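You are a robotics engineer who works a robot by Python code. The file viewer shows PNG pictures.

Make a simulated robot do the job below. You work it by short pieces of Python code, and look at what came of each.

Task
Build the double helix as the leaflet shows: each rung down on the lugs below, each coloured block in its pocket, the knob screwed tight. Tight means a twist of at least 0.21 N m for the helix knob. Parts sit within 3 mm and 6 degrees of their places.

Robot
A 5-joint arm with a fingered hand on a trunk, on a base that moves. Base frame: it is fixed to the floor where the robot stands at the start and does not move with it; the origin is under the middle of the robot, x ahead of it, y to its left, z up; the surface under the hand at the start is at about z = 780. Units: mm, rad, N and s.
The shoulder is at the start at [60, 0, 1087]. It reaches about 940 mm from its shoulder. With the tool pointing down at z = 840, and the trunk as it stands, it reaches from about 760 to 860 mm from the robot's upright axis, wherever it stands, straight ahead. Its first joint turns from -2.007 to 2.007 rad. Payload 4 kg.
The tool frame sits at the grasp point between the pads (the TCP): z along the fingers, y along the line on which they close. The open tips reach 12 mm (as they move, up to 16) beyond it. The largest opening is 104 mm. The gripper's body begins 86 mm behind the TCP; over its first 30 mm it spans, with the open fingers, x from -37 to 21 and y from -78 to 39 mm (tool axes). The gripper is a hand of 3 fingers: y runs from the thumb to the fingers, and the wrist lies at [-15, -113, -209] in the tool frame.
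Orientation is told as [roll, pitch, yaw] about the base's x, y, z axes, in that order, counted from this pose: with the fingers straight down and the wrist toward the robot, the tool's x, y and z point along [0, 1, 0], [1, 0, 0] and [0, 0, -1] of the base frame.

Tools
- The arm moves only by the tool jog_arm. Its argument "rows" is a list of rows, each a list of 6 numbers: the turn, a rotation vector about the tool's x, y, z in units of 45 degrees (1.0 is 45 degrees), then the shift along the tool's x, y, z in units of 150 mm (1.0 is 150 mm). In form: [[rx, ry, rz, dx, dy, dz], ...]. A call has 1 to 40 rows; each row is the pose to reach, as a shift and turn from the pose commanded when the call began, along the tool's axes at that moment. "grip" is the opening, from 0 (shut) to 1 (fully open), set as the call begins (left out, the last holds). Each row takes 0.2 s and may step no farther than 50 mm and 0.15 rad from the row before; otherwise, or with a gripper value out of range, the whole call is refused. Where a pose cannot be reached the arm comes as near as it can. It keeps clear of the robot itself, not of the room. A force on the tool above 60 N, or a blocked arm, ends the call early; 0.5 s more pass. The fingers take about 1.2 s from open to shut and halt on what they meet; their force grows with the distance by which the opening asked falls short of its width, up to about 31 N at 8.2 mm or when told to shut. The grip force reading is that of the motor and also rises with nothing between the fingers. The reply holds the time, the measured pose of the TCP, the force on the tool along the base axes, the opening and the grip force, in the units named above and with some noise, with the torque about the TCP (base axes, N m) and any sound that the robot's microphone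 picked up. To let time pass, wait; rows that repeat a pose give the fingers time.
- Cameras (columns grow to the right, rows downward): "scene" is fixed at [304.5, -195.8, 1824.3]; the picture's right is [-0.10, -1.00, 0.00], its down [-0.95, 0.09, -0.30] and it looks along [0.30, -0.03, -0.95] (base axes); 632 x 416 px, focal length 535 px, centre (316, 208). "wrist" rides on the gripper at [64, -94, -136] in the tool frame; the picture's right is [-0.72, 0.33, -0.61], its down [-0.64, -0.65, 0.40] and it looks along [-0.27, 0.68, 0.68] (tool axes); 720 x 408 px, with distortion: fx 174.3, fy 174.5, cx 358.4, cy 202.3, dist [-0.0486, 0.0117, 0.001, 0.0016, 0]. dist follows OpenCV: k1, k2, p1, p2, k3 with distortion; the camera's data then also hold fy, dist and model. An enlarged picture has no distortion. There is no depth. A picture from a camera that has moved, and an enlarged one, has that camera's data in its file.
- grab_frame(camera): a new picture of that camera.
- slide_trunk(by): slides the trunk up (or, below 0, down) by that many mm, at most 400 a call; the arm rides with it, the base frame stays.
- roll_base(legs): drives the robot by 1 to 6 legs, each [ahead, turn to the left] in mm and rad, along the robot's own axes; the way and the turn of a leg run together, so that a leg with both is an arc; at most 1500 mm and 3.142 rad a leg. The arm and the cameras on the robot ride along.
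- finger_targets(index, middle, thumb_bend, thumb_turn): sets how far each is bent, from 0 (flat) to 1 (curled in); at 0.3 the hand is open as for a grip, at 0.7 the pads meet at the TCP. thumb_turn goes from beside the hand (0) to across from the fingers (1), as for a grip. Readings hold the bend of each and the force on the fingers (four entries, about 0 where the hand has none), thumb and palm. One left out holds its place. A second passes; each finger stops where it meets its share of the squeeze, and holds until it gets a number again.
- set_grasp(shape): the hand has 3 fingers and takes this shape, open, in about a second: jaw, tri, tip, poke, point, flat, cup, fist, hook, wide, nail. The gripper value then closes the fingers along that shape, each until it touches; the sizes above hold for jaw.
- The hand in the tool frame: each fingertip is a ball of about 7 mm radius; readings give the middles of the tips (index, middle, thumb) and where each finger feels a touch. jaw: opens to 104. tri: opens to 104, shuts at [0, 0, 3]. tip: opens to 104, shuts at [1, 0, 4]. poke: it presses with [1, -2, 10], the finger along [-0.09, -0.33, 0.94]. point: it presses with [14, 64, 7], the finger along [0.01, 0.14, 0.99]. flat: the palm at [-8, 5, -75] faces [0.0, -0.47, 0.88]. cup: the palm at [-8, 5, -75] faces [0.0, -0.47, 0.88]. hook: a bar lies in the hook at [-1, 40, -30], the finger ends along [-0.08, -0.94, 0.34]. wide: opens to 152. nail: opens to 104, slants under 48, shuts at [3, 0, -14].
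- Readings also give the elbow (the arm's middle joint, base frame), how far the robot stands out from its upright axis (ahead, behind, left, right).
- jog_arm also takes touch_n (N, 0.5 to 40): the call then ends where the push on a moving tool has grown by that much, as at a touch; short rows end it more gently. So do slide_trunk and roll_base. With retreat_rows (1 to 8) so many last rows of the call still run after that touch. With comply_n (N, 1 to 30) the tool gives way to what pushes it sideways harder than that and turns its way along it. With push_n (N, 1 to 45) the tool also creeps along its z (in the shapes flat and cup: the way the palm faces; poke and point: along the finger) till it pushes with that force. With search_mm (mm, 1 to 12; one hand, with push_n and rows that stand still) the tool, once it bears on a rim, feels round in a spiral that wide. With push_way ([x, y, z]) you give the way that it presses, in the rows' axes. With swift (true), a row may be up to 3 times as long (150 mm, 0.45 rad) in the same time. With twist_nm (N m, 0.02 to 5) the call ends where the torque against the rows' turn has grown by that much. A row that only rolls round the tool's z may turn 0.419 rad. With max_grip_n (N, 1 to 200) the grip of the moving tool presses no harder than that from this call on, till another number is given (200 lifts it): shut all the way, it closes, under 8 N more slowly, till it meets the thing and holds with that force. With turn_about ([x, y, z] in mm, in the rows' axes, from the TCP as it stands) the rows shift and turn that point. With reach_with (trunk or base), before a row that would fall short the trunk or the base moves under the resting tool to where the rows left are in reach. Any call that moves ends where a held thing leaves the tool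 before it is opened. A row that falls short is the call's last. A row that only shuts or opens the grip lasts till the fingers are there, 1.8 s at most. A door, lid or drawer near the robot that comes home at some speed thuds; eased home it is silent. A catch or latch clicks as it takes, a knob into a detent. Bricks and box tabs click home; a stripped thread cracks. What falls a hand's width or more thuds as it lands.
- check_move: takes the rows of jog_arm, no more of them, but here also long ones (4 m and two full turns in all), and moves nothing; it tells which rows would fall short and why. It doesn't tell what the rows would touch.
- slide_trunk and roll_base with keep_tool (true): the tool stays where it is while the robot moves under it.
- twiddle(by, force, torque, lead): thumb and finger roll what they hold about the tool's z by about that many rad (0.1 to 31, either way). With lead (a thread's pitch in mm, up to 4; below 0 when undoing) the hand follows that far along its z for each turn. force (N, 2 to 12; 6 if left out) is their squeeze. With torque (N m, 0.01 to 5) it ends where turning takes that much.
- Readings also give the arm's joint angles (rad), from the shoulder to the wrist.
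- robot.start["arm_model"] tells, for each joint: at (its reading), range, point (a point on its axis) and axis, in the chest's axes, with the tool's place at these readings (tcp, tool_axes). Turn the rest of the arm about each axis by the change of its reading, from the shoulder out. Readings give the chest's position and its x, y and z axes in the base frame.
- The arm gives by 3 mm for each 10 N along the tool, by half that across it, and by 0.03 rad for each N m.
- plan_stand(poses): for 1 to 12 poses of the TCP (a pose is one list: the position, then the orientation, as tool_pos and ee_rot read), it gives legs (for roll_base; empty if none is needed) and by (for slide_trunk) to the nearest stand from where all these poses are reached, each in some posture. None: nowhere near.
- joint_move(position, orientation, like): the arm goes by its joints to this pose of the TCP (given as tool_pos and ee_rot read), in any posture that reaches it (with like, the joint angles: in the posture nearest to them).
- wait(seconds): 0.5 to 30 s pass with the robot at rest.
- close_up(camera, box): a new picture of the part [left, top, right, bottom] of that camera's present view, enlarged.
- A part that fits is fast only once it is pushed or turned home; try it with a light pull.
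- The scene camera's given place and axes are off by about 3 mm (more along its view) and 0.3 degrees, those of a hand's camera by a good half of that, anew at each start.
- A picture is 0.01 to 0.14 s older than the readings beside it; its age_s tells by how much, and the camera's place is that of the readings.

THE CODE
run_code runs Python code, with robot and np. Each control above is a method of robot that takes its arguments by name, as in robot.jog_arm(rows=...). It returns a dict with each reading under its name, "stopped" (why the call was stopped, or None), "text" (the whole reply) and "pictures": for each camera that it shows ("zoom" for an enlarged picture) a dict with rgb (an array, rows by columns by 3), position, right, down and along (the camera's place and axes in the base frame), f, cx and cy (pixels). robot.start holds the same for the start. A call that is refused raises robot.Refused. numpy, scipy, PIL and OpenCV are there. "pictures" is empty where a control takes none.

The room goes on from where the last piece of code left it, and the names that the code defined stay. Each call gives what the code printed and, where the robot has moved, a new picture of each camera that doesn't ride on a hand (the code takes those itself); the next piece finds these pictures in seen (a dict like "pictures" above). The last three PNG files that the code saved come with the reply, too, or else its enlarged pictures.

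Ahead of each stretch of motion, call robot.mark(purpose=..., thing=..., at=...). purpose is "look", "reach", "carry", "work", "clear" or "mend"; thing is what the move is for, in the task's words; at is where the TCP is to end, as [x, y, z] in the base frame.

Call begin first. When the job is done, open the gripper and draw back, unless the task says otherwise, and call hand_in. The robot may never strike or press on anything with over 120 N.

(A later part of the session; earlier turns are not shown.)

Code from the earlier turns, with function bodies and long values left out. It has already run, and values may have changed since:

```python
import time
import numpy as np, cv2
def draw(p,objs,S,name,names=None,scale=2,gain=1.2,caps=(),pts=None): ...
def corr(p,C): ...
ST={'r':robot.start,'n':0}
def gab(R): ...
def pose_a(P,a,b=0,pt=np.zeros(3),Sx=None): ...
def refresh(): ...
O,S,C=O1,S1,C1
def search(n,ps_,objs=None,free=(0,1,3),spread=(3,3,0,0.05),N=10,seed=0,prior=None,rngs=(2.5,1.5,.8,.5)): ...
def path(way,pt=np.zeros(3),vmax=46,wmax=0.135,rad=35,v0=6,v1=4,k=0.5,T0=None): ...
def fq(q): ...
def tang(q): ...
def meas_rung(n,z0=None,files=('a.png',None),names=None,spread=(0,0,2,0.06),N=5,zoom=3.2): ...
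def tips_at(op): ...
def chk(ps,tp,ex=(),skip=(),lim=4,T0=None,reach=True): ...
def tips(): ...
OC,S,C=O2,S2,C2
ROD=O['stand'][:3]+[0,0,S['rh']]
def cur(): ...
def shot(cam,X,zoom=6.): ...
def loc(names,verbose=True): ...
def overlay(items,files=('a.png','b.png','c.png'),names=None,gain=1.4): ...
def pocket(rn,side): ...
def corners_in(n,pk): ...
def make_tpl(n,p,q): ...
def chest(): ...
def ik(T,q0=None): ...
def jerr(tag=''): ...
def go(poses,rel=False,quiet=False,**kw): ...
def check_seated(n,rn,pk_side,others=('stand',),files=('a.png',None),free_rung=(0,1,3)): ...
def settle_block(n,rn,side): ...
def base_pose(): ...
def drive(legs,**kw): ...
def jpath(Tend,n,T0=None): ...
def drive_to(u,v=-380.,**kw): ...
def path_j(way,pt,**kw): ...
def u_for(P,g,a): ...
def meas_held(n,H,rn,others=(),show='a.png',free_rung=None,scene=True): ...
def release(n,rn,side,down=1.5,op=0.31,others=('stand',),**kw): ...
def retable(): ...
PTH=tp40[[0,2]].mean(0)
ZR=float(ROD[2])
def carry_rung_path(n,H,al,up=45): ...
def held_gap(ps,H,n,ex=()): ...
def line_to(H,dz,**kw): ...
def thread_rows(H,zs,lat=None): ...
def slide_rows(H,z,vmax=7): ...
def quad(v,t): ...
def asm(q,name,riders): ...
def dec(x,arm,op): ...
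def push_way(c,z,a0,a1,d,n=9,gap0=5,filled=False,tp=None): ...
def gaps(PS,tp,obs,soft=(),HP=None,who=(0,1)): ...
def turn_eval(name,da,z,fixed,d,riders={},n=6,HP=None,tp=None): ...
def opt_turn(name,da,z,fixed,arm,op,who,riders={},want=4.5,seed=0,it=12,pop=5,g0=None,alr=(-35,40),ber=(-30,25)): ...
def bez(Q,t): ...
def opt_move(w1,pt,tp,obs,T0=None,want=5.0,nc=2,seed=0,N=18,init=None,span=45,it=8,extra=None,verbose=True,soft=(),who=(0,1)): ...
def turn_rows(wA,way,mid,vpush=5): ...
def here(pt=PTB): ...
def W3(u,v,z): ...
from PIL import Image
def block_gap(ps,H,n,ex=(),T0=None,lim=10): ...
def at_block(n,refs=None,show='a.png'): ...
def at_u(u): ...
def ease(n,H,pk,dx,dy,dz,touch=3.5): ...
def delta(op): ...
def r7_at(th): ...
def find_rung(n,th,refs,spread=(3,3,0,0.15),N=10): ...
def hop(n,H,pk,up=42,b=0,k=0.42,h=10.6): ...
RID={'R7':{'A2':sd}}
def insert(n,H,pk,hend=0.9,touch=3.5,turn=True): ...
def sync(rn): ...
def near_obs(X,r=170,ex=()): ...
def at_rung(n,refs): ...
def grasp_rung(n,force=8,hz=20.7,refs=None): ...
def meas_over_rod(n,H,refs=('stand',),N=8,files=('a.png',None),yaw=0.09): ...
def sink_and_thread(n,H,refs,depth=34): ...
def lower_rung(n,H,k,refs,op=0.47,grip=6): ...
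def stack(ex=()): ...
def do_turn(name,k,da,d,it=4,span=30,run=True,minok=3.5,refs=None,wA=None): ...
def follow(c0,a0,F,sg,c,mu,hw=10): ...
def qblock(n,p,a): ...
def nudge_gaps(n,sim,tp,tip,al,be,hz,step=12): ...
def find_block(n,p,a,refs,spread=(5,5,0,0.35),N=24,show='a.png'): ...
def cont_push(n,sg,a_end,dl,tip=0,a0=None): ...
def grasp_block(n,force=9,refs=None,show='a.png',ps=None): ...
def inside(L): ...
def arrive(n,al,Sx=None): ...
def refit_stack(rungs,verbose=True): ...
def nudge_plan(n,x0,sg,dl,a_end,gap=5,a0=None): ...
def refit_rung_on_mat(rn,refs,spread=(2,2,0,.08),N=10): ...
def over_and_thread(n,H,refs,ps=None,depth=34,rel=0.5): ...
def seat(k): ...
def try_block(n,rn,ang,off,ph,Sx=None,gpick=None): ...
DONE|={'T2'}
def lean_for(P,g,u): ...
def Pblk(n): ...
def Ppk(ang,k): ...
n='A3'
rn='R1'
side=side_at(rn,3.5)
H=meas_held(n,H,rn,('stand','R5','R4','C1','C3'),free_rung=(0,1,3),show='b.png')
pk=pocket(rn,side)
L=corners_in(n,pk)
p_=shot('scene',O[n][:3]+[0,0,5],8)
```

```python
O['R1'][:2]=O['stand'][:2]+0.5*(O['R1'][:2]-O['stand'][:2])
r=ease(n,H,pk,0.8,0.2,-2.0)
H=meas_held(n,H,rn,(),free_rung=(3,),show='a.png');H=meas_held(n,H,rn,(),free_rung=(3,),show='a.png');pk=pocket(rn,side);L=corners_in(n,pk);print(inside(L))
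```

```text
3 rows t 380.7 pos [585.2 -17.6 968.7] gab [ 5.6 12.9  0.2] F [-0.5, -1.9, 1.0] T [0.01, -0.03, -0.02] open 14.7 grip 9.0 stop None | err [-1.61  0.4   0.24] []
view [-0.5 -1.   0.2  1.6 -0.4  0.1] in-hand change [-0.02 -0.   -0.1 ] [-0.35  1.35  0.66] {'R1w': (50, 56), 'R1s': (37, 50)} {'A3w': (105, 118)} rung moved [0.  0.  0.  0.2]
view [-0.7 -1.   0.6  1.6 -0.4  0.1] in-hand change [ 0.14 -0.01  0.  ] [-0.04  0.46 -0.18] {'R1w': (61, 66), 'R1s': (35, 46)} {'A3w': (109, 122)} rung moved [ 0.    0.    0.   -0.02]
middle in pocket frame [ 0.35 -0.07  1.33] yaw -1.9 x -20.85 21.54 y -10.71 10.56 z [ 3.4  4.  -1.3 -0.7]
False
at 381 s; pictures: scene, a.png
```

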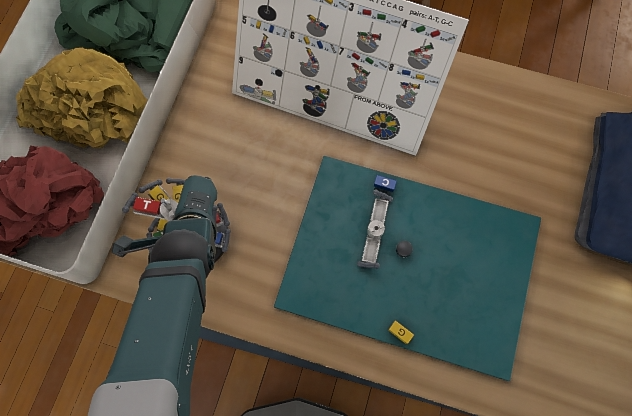

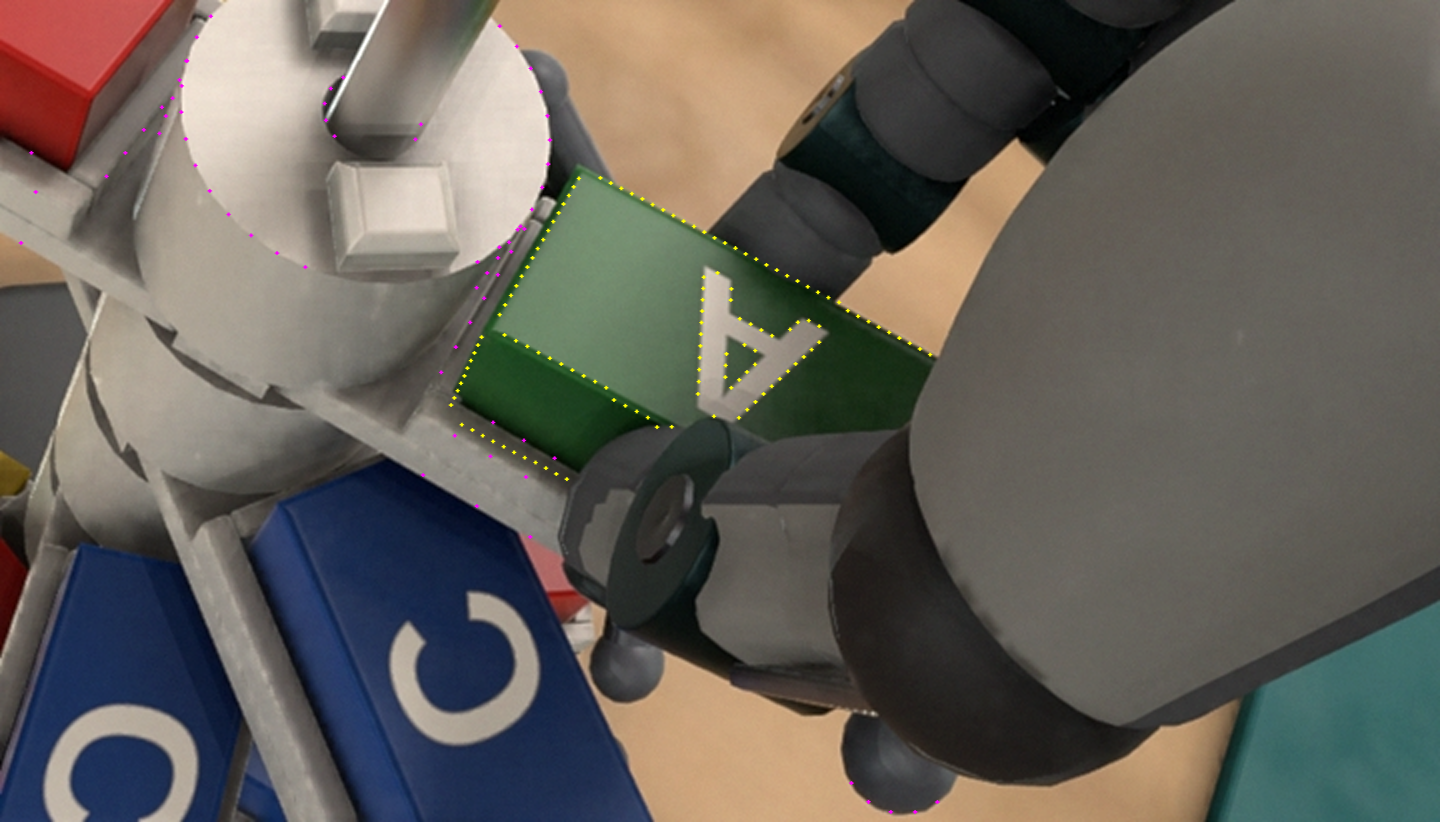

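```python
release(n,rn,side,down=0.3,op=0.31,others=('stand','R5','T2','C1'))
```

```text
3 rows t 382.2 pos [584.4 -14.2 967.3] gab [ 5.6 12.9  0.2] F [-0.1, -0.1, 0.1] T [0.02, 0.02, 0.0] open 34.2 grip 0.1 stop None | err [ 0.25  0.98 -1.07] ['mean force: [0.09, 0.14, -0.18]']
R1 moved [-0.12  0.19  0.   -0.31] angle -174.2 {'R1w': (61, 74), 'standw': (10, 17), 'R5w': (39, 83), 'T2w': (19, 46), 'C1w': (29, 38), 'R1s': (49, 60)} {'A3w': (27, 29)}
middle in pocket frame [-0.27  0.22 -0.42] yaw -0.2 x -21.31 20.78 y -9.86 10.3 z [ 0.  -0.9  0.  -0.8]
at 382 s; pictures: scene, a.png
```

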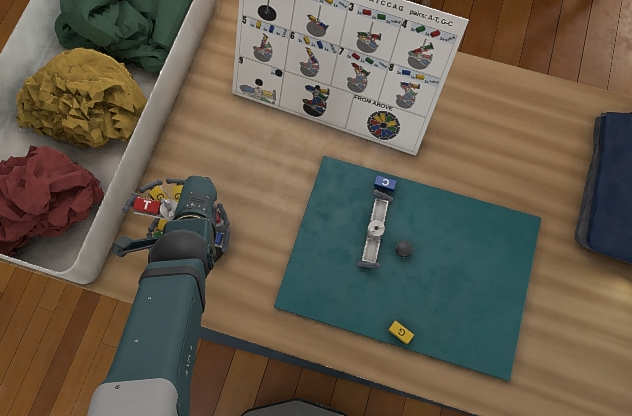

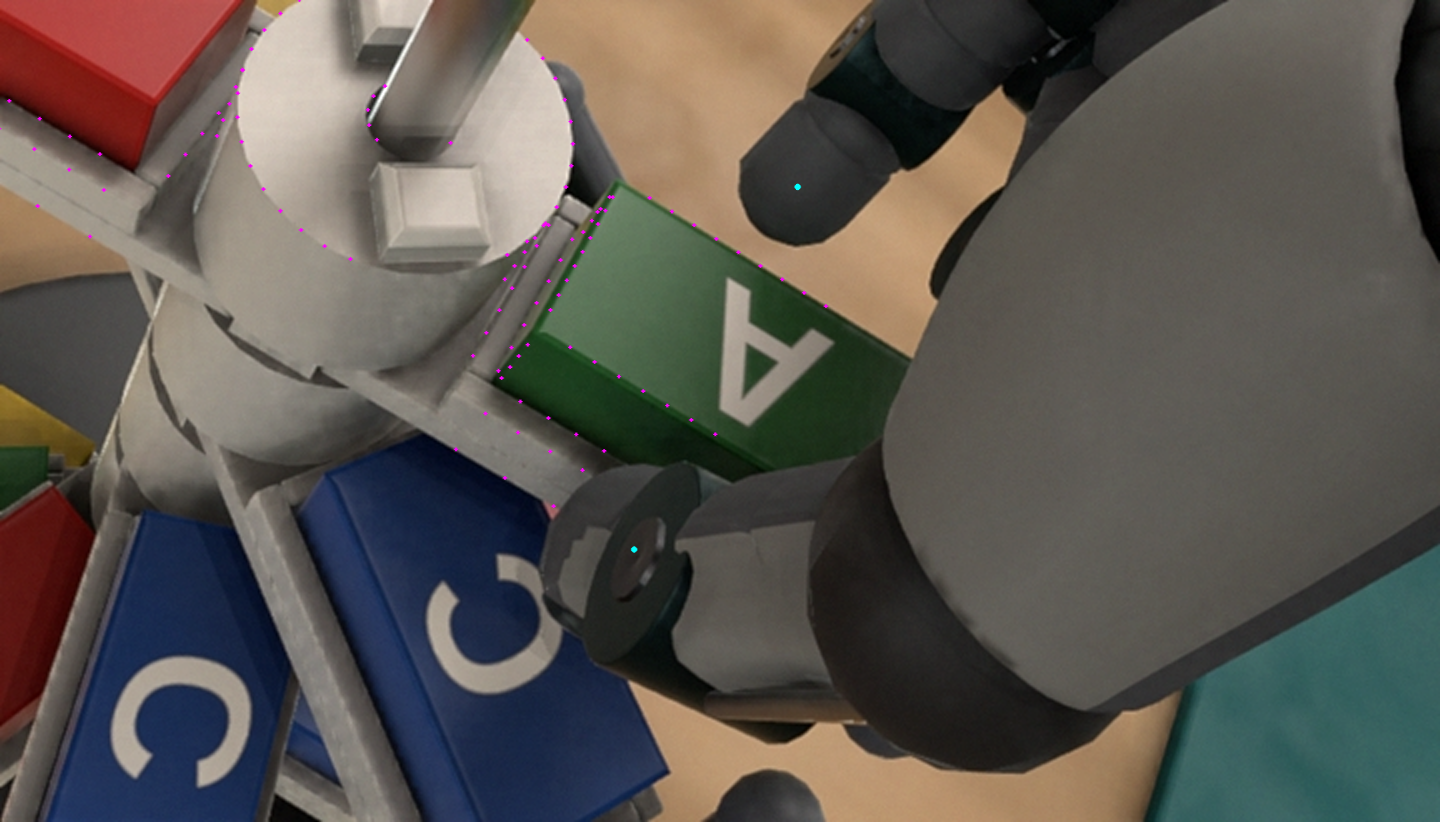

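```python
O['R1'][:2]=O['stand'][:2];settle_block(n,rn,side);RID['R1'][n]=side;DONE|={'A3'};sync('R1')
n='R3';G=O[n][:3]+[0,0,21];s=cur()[0]+cur()[1]@PTH;print(here(PTH))
way=[(s+[0,0,52],13,0),(W3(-40,228,1000),19,0),(G+[0,0,70],22,0),(G,22,0)]
ps=path(way,pt=PTH,rad=[28,90,40],v0=4,v1=3.3,k=0.42)
cl=chk(ps,tips_at(47),lim=14);cl2=chk(ps[:4],tips(),lim=14,reach=False)
if min(v[0] for v in list(cl.values())+list(cl2.values()))>4:
    robot.mark(purpose='reach',thing='rung 7',at=list(map(float,ps[-1][0])))
    r=go(ps,rel=0.6,grip=0.45)
    at_rung('R3',('C2','knob','G3'))
    qs=shot('scene',O['R5'][:3]+[0,0,10],4.5)
    for k in ['R1','R5','R4','R7','R2','R6']:
        q,e=search(k,[qs],free=(3,),spread=(0,0,0,0.04),N=5);O[k]=q;sync(k);print(k,'%.1f'%(tang(q)%180),e)
    draw(corr(qs,C),O,S,'b.png',names=['R1','T2','A3'],caps=qs['caps'],gain=1.3)
```

```text
[-212.    164.88  964.15]
18 rows; every row is in reach ; gaps {('th3', 'R1'): (13.7, 0), ('th3', 'A3'): (12.4, 0), ('th3', 'R3'): (5.3, 69), ('ix3', 'R3'): (4.9, 69), ('md2', 'R3'): (9.9, 69), ('md3', 'R3'): (13.3, 69), ('md1', 'R3'): (13.3, 69)}
4 rows;  ; gaps {('th3', 'R1'): (8.1, 0), ('ix3', 'R1'): (9.9, 0), ('th3', 'A3'): (4.3, 0), ('ix3', 'A3'): (8.1, 0)}
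18 rows t 386.1 pos [ 568.8 -340.8  813.3] gab [-34.1  22.    0.2] F [-0.3, -0.1, 0.1] T [-0.01, 0.01, 0.01] open 46.5 grip 0.1 stop None | err [ 2.21 -1.61 -0.48] []
view [-0.29 -0.8  -0.44 -0.14  0.09  1.  ] tool shift [-0.06  0.03  1.06] {'C2w': (65, 70), 'knobw': (12, 19)}
R3 moved [-0.09  0.03  0.   -0.02] (199, 261, 0.094) pinch [ 2.66 -1.19 21.83]
R1 5.8 (97, 187, 0.187)
R5 149.0 (47, 114, 0.225)
R4 112.6 (71, 112, 0.1)
R7 75.6 (46, 81, 0.118)
R2 38.7 (38, 85, 0.194)
R6 3.3 (43, 74, 0.109)
at 386 s; pictures: scene, a.png, b.png
```

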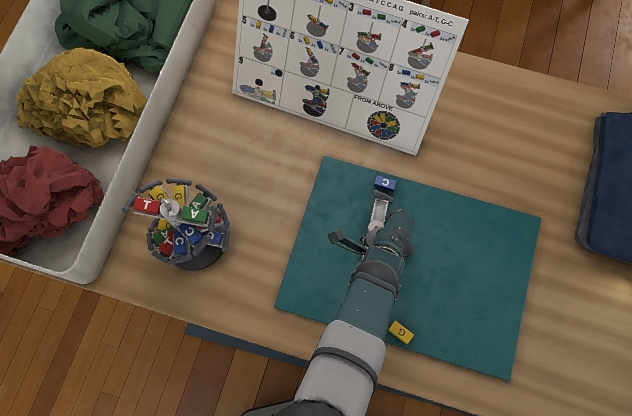

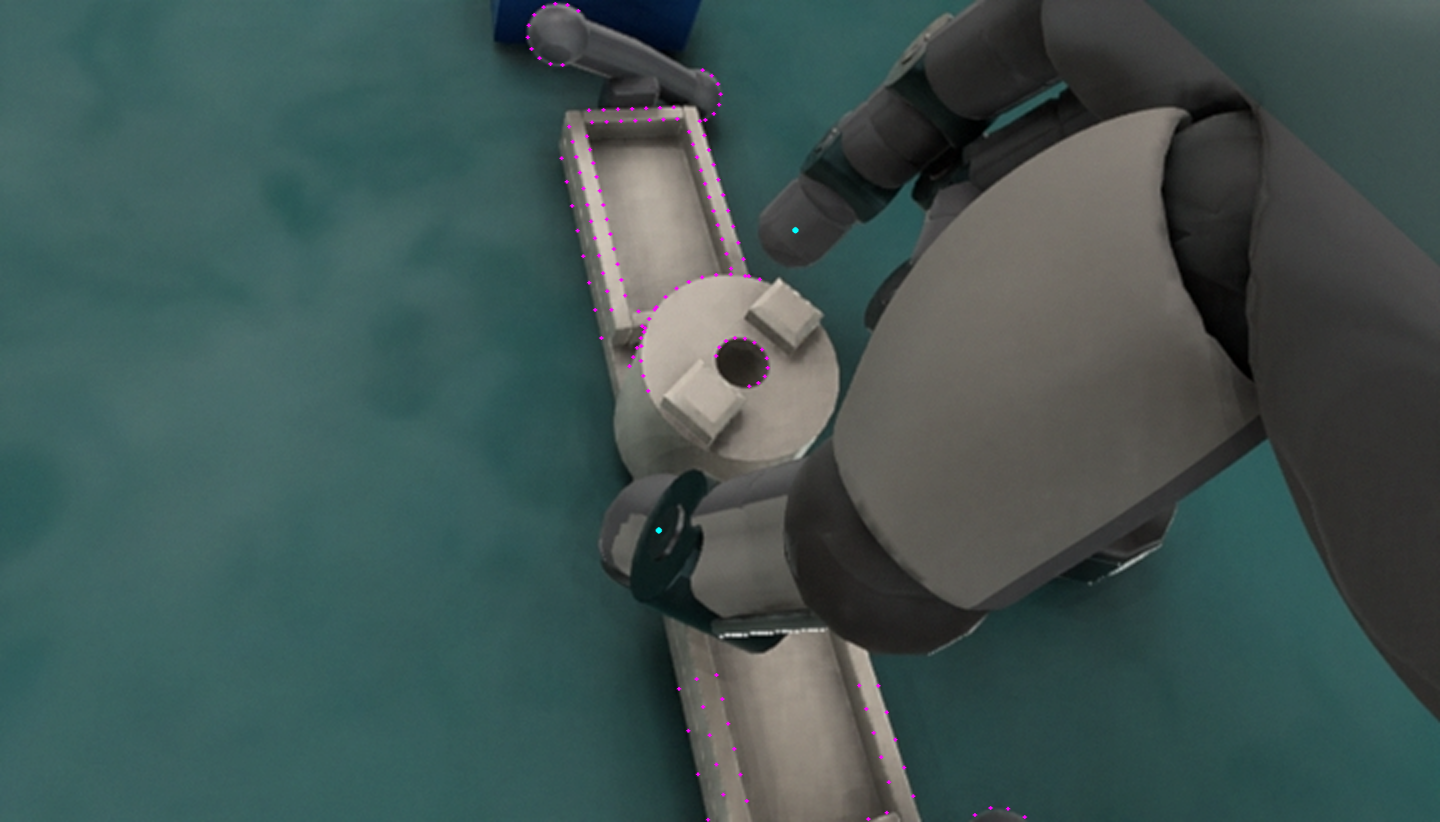

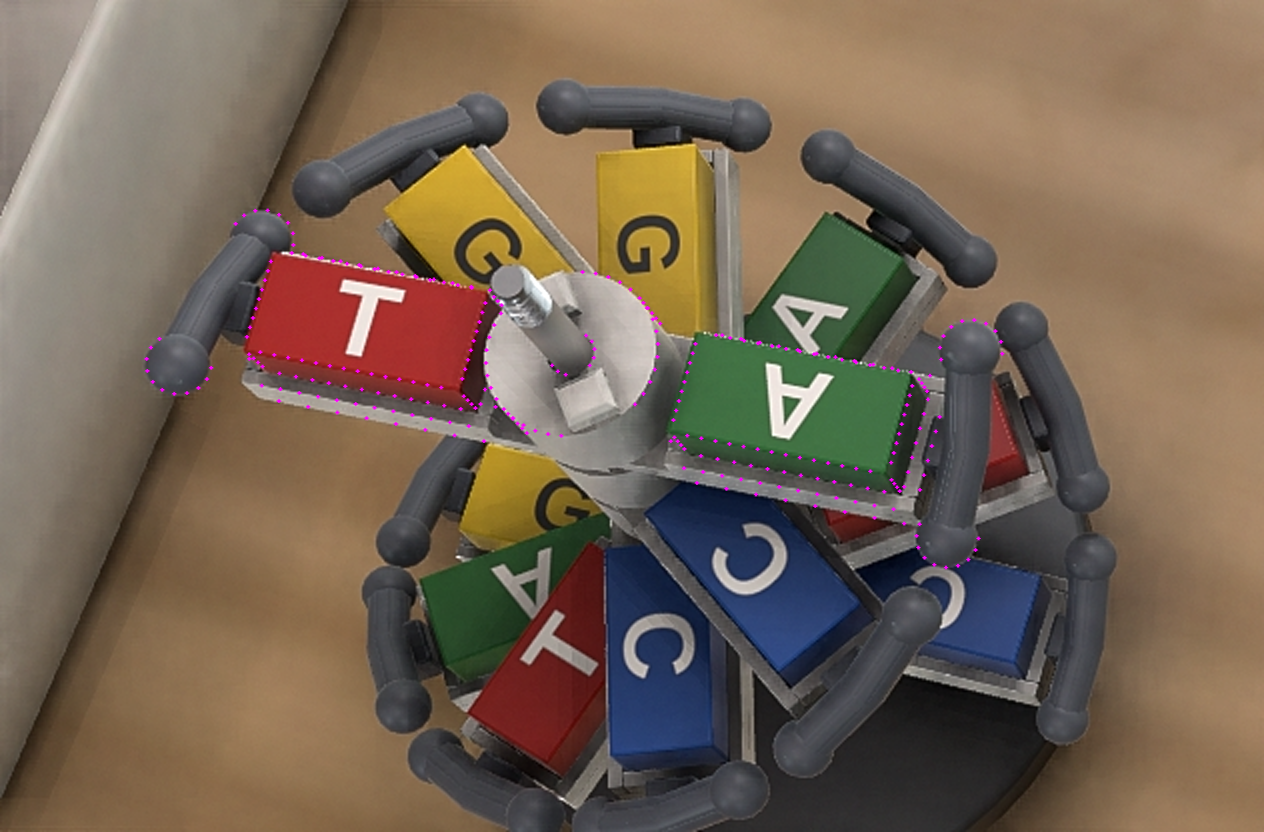

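```python
H=grasp_rung('R3',force=9,refs=('C2','knob'))
al=gab(cur()[1])[1]
ps=carry_rung_path(n,H,al,up=45)
cl=chk(ps,tips(),ex=(n,),lim=8);hg=held_gap(ps,H,n);print(hg)
```

```text
2 rows t 387.0 pos [ 566.9 -338.   812.4] gab [-34.  22.   0.] F [-0.1, -0.1, -0.2] T [0.02, -0.01, -0.02] open 32.5 grip 0.1 stop None | err [-0.4   0.79 -1.52] []
view [-0.73 -0.94 -0.28 -0.11 -0.06  1.84] tool shift [ 0.   -0.18  1.94] {'C2w': (66, 70), 'knobw': (13, 18)}
R3 moved [-0.07 -0.04  0.07  0.09 -0.09 -0.12] angle 93.9 (268, 0.096) pinch [-0.07  0.75 21.17] tips [-0.07 22.25  4.  ] [  1.05 -22.93   2.84]
18 rows; every row is in reach ; gaps {}
{}
at 387 s; pictures: scene, a.png
```

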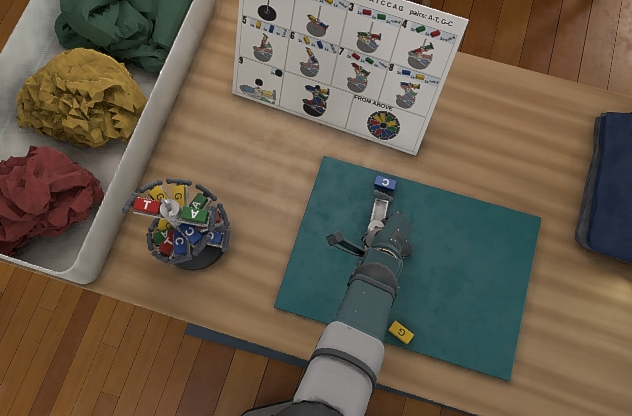

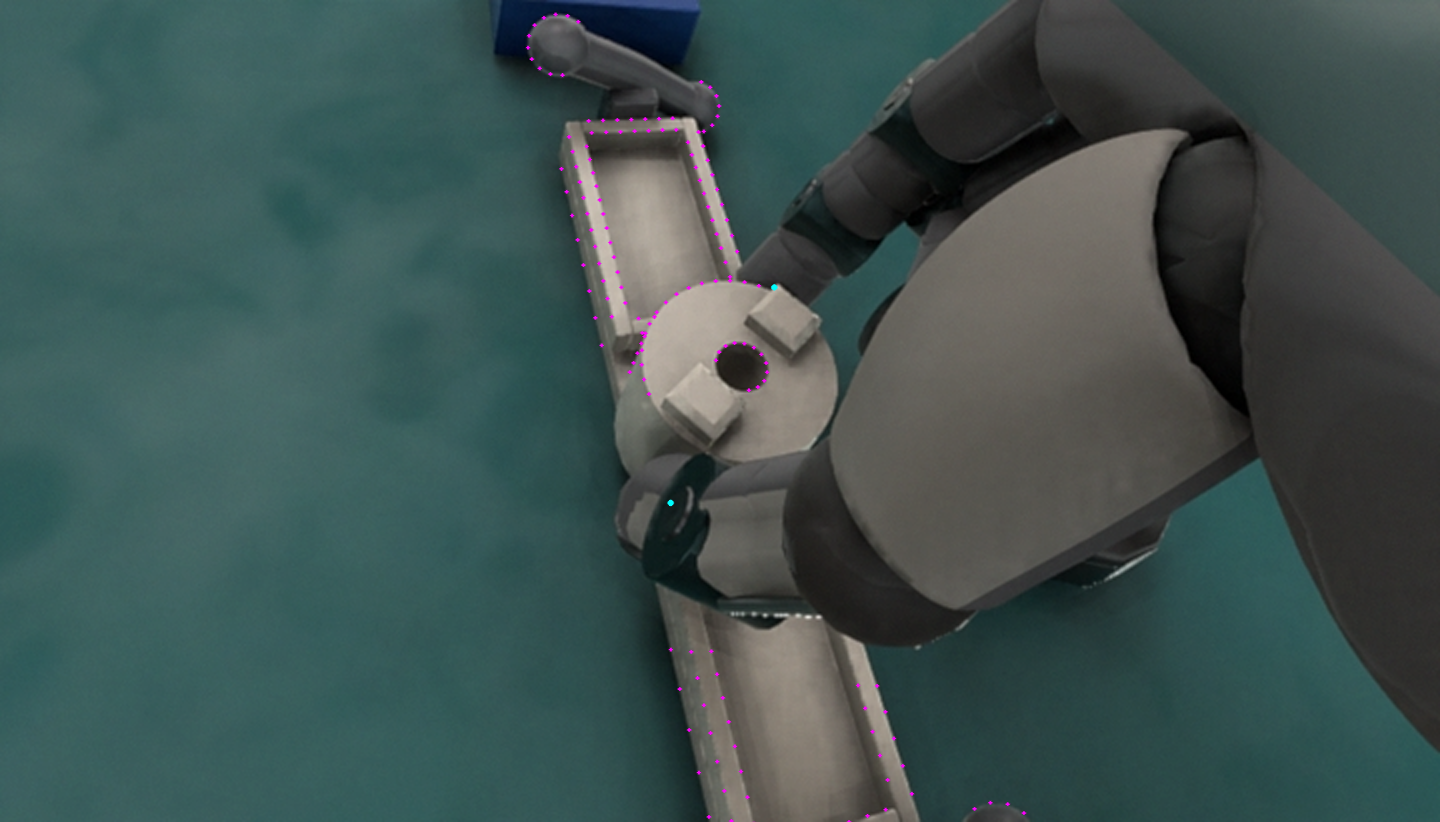

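```python
r_=robot.grab_frame(camera='wrist');print(r_.keys());print(r_['text'][:900])
```

```text
dict_keys(['stopped', 'text', 'taken', 'pictures'])
taken
at 387 s; pictures: none, as the robot has not moved
```

```python
time.sleep(0.5);refresh();ST['cmd_n']=-1;print(tips());print(robot.check_move(rows=[[0,0,0,0,0,0]])['text'][:600])
qw=shot('wrist',O[n][:3]+[0,0,15],3.2);overlay([qw],files=('a.png',),names=[n],gain=1.4)
```

```text
[[ -0.07  22.25   4.  ]
 [ -9.13  -4.07 -47.04]
 [  1.05 -22.93   2.84]]
every row is in reach
fingertips at the last pose, as now bent (base frame): [[580.0, -356.0, 809.0], [542.0, -349.0, 852.0], [555.0, -318.0, 810.0]]
at 387 s; pictures: scene, a.png
```

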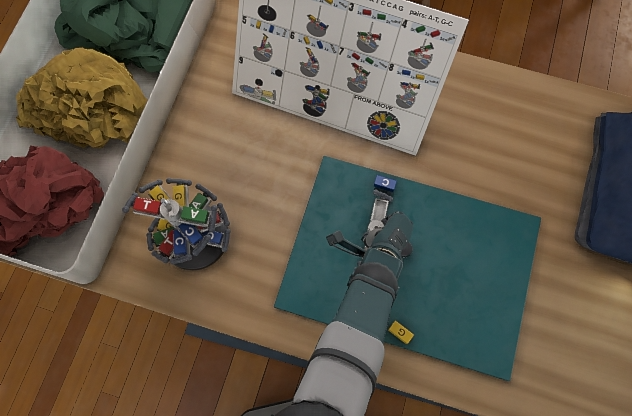

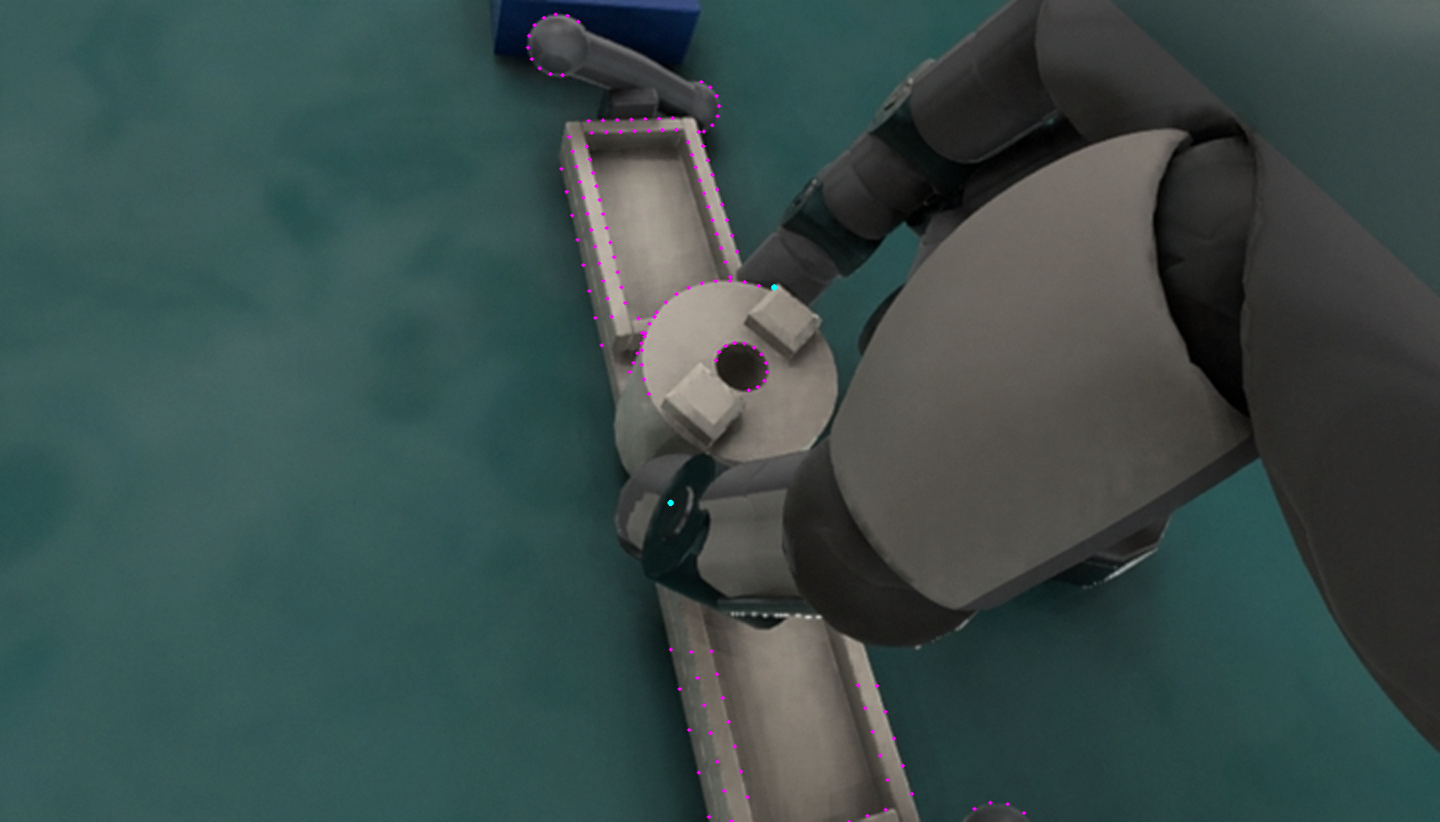

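```python
ps=[cur()]+carry_rung_path(n,H,al,up=45)
REF=('stand','R1','R5','T2','A3')
robot.mark(purpose='carry',thing='rung 7',at=list(map(float,ps[-1][0]+[0,0,-(ZR+14-seat(7)-4.6)])))
r=go(ps,rel=0.85)
H=meas_over_rod(n,H,refs=REF,files=('a.png','b.png'))
```

```text
19 rows t 391.1 pos [ 592.9   23.2 1053.2] gab [-1.2 22.2  0.1] F [-1.1, 0.2, -0.3] T [0.0, -0.04, 0.02] open 28.5 grip 8.7 stop None | err [-0.53  2.11  0.27] []
view [-0.2  -0.15 -1.7   0.33 -0.6   0.71] tool shift [ 0.28 -0.77  0.73] {'standw': (5, 8), 'R1w': (72, 95), 'R5w': (33, 62), 'T2w': (31, 57), 'A3w': (4, 7)}
R3 vs rod [-0.69  1.41 15.35] angle 123.4 tilt [1.03 0.83] (149, 199, 0.087) in-hand change [-0.   -0.43 -0.38] [0.01 0.46 3.35]
at 391 s; pictures: scene, a.png, b.png
```

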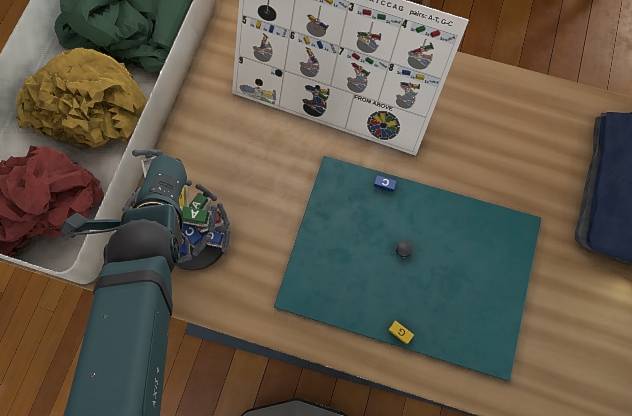

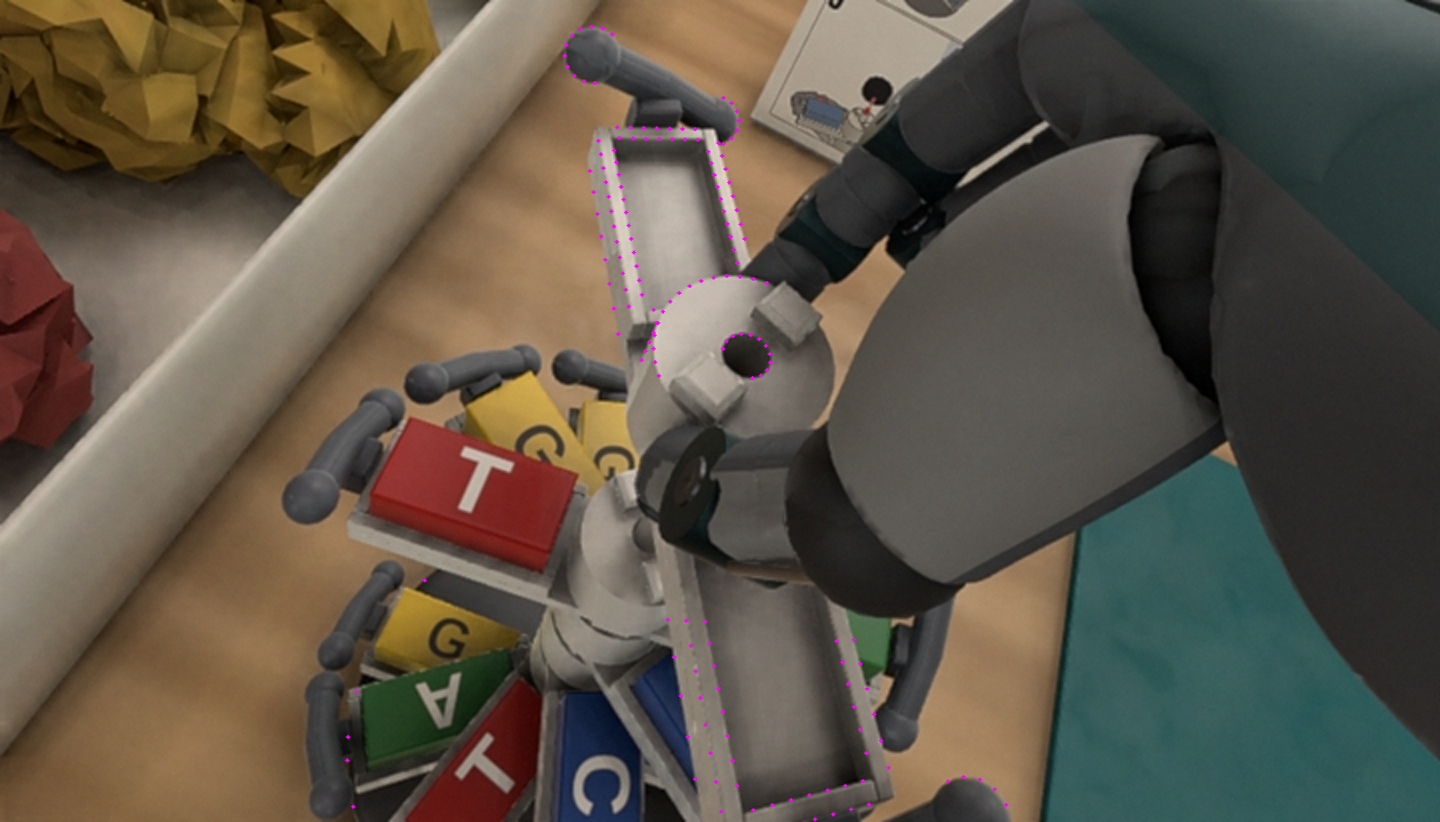

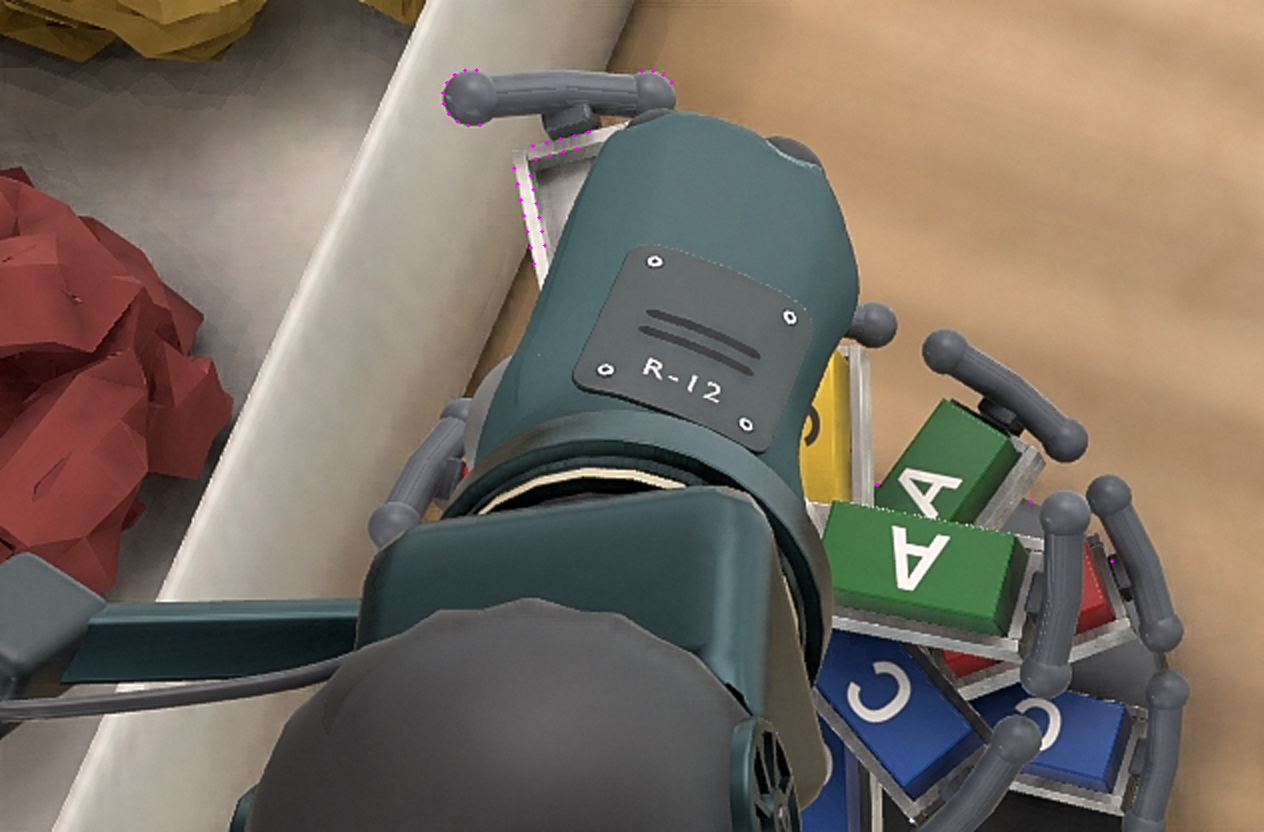

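```python
T=cur();g=gab(T[1]);s=np.array(O[n][:3]);h0=s[2]-ZR
ps=[pose_a(np.r_[ROD[:2]+(s[:2]-ROD[:2])*f,ZR+z],g[1],g[2],H[0]) for f,z in((0.5,h0-3),(0,(h0-3+3)/2+0.5),(0,4.6),(0,3.0))]
r=go(ps,rel=0.7)
H=meas_over_rod(n,H,refs=REF,yaw=0.04,N=5,files=('b.png',None));d=O[n][:3]-ROD
if np.linalg.norm(d[:2])<2.5 and abs(fq(O[n])[4:]).max()<3.5 and d[2]>0:
    zend=seat(7)+4.5-ZR
    zs=[d[2],min(d[2],1.2),0.1,-1.2,-3,-5,-7.5,-10.5,-14,-18,-22.5,-27,-31,-34,-36.2,zend]
    r=go(thread_rows(H,zs),rel=0.7,touch_n=7)
    H=meas_over_rod(n,H,refs=REF,yaw=0.05,N=5);print('above seat',O[n][2]-seat(7))
```

```text
4 rows t 392.2 pos [ 594.6   21.5 1042.2] gab [-1.3 22.   0.1] F [0.1, 0.2, -0.6] T [0.03, 0.0, -0.01] open 28.5 grip 9.3 stop None | err [-0.35 -0.2   0.49] []
view [ 0.78 -1.13 -2.08  0.18 -0.48  0.22] tool shift [ 0.25 -0.54  0.28] {'standw': (4, 10), 'R1w': (75, 103), 'R5w': (28, 54), 'T2w': (39, 56), 'A3w': (5, 9)}
R3 vs rod [-0.19 -0.75  3.83] angle 123.3 tilt [0.91 0.93] (152, 202, 0.064) in-hand change [ 0.03 -0.05 -0.06] [-0.01 -0.02 -0.03]
16 rows t 395.6 pos [ 593.1   23.1 1001.5] gab [-1.3 22.1  0. ] F [-2.0, -1.5, 0.3] T [0.0, -0.01, 0.01] open 28.3 grip 9.1 stop None | err [-0.69  0.96 -0.16] []
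view [-0.01 -1.16 -1.39  0.56 -0.02  0.31] tool shift [ 0.67 -0.13  0.41] {'standw': (12, 28), 'R1w': (70, 97), 'R5w': (14, 34), 'T2w': (37, 49), 'A3w': (3, 6)}
R3 vs rod [ -0.33   0.42 -37.22] angle 123.3 tilt [0.41 0.37] (133, 200, 0.095) in-hand change [-0.41 -0.11 -0.41] [-0.74 -0.3  -0.18]
above seat 4.980560785279408
at 396 s; pictures: scene, b.png, a.png
```

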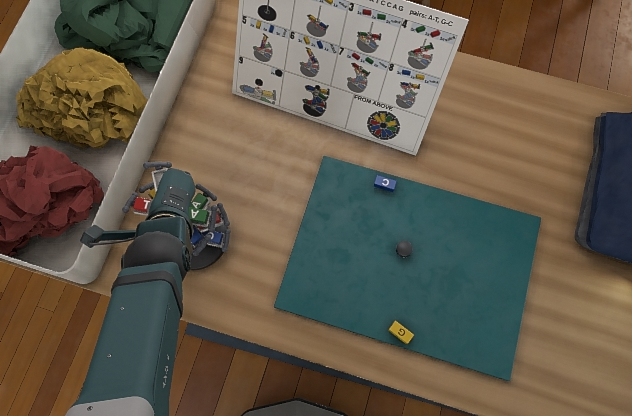

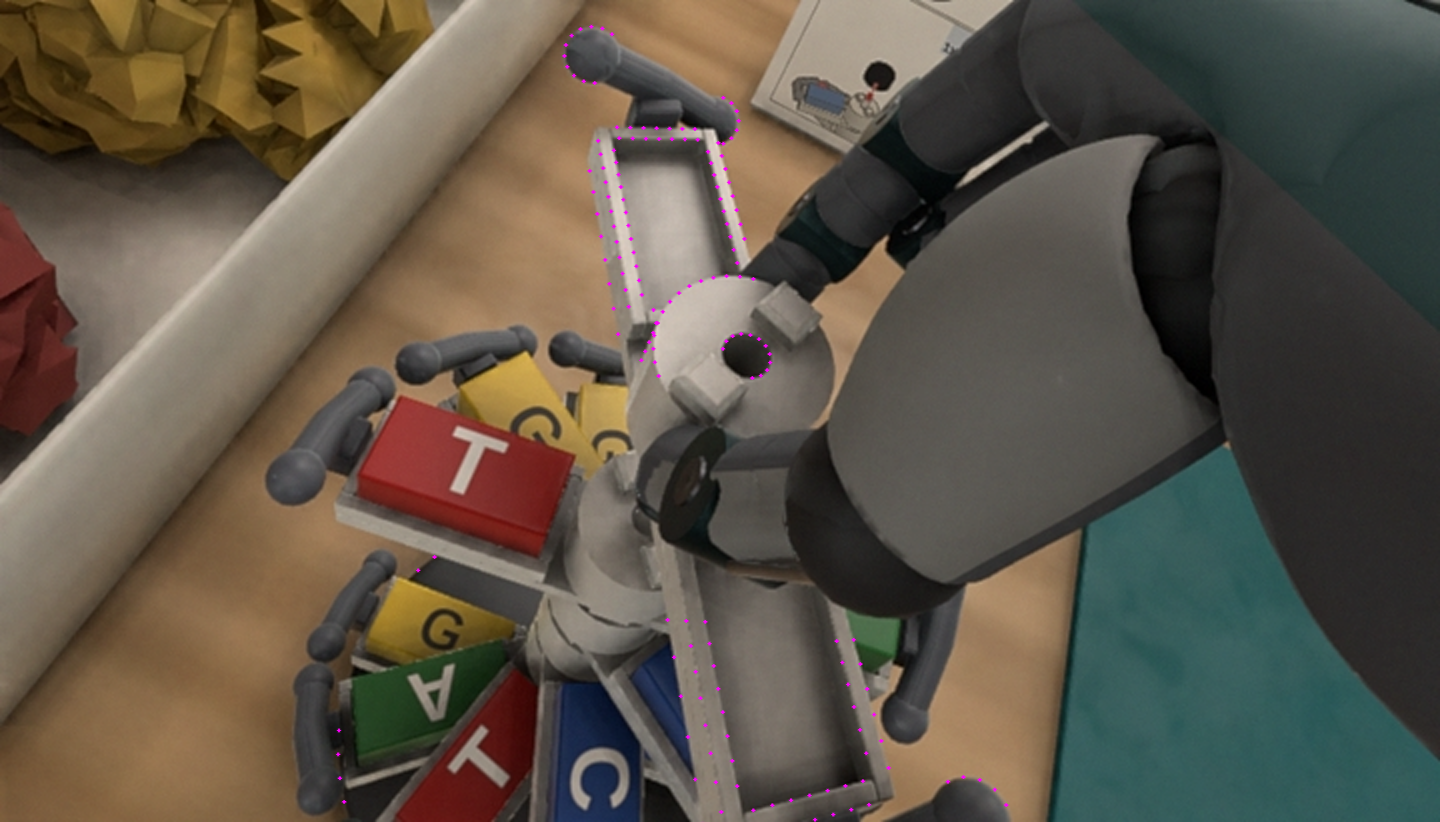

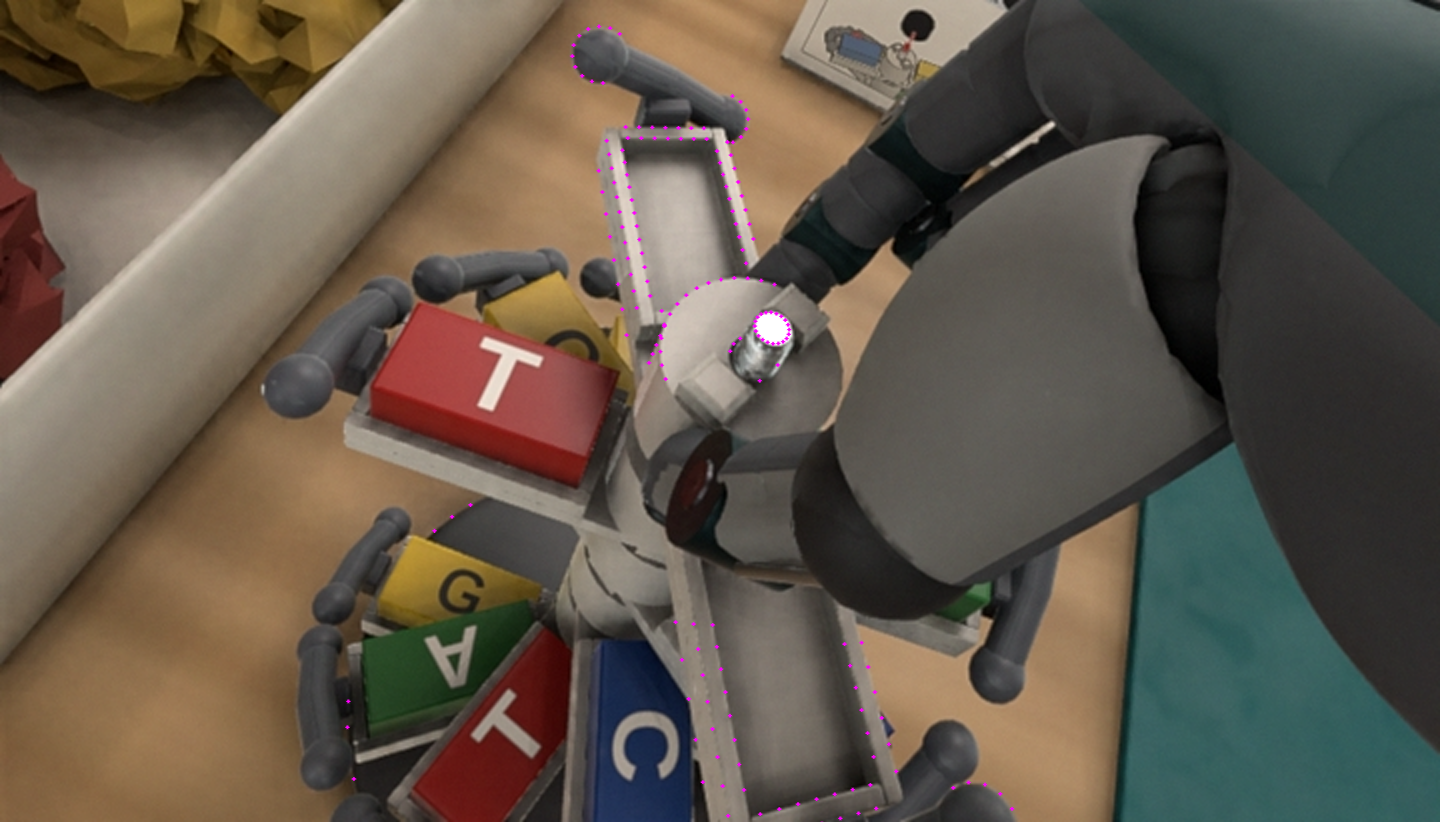

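```python
T=cur();robot.mark(purpose='clear',thing='rung 7',at=list(map(float,T[0])))
r=go([(T[0]+[0,0,-0.4],T[1])]*2,rel=True,grip=0.47)
refresh();O[n]=np.array(O[n][:4]);O[n][2]=seat(7)+4.4;loc(list(REF))
_=meas_rung(n,z0=seat(7)+4.4,names=[n],files=('a.png',None));print('above its seat %.2f'%(O[n][2]-seat(7)))
O[n][2]=seat(7)+4.3
da=41.0-tang(O[n]);print(da)
res={}
for arm,who in [(1,(0,)),(1,(1,)),(0,(0,)),(0,(1,))]:
    res[arm,who]=opt_turn(n,da,O[n][2],stack(),arm,49,who,it=6)
```

```text
2 rows t 397.0 pos [ 595.4   22.4 1001.4] gab [-1.3 22.1  0. ] F [-0.1, 1.0, -0.8] T [-0.02, 0.01, 0.0] open 49.7 grip 0.0 stop None | err [ 0.44 -0.2  -1.53] []
view [-1.   -0.04  0.67 -0.3   0.26  0.51] tool shift [-0.26  0.16  0.56] {'standw': (16, 30), 'R1w': (61, 97), 'R5w': (14, 30), 'T2w': (37, 52)}
R3 off rod [-0.17  0.33] above collar 172.70 angle 123.0 (116, 165, 0.087)
above its seat 4.55
-81.9918893011507
(303) cost 0.29 {'op': 49, 'arm': 1, 'who': [0], 'r': [60.2, 60.2, 60.2], 'al': [22.2, 22.2, 22.2], 'be': [-22.6, -22.6, -23.4], 'hz': 7.0} min (4.81, 'ix2/R3') pusher i60 i60 i60 i60 i60 i60 i60
(303) cost 1.54 {'op': 49, 'arm': 1, 'who': [1], 'r': [35.4, 35.4, 53.5], 'al': [-3.9, -16.5, -16.5], 'be': [-10.4, -11.9, -11.8], 'hz': 9.1} min (3.19, 'ix3/R3') pusher t35 t33 t33 t35 t39 t46 t54
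(123) cost 1.31 {'op': 49, 'arm': 0, 'who': [0], 'r': [28.9, 34.4, 49.3], 'al': [-16.3, -16.4, -16.5], 'be': [14.7, 15.7, 16.5], 'hz': 7.0} min (4.44, 'th3/R3') pusher i29 i30 i31 i34 i38 i43 i49
(123) cost 0.39 {'op': 49, 'arm': 0, 'who': [1], 'r': [52.0, 52.0, 52.0], 'al': [0.4, 0.4, 0.4], 'be': [3.6, 3.6, 4.7], 'hz': 7.4} min (4.5, 'th3/R3') pusher t52 t52 t52 t52 t52 t52 t52
at 397 s; pictures: scene, a.png
```

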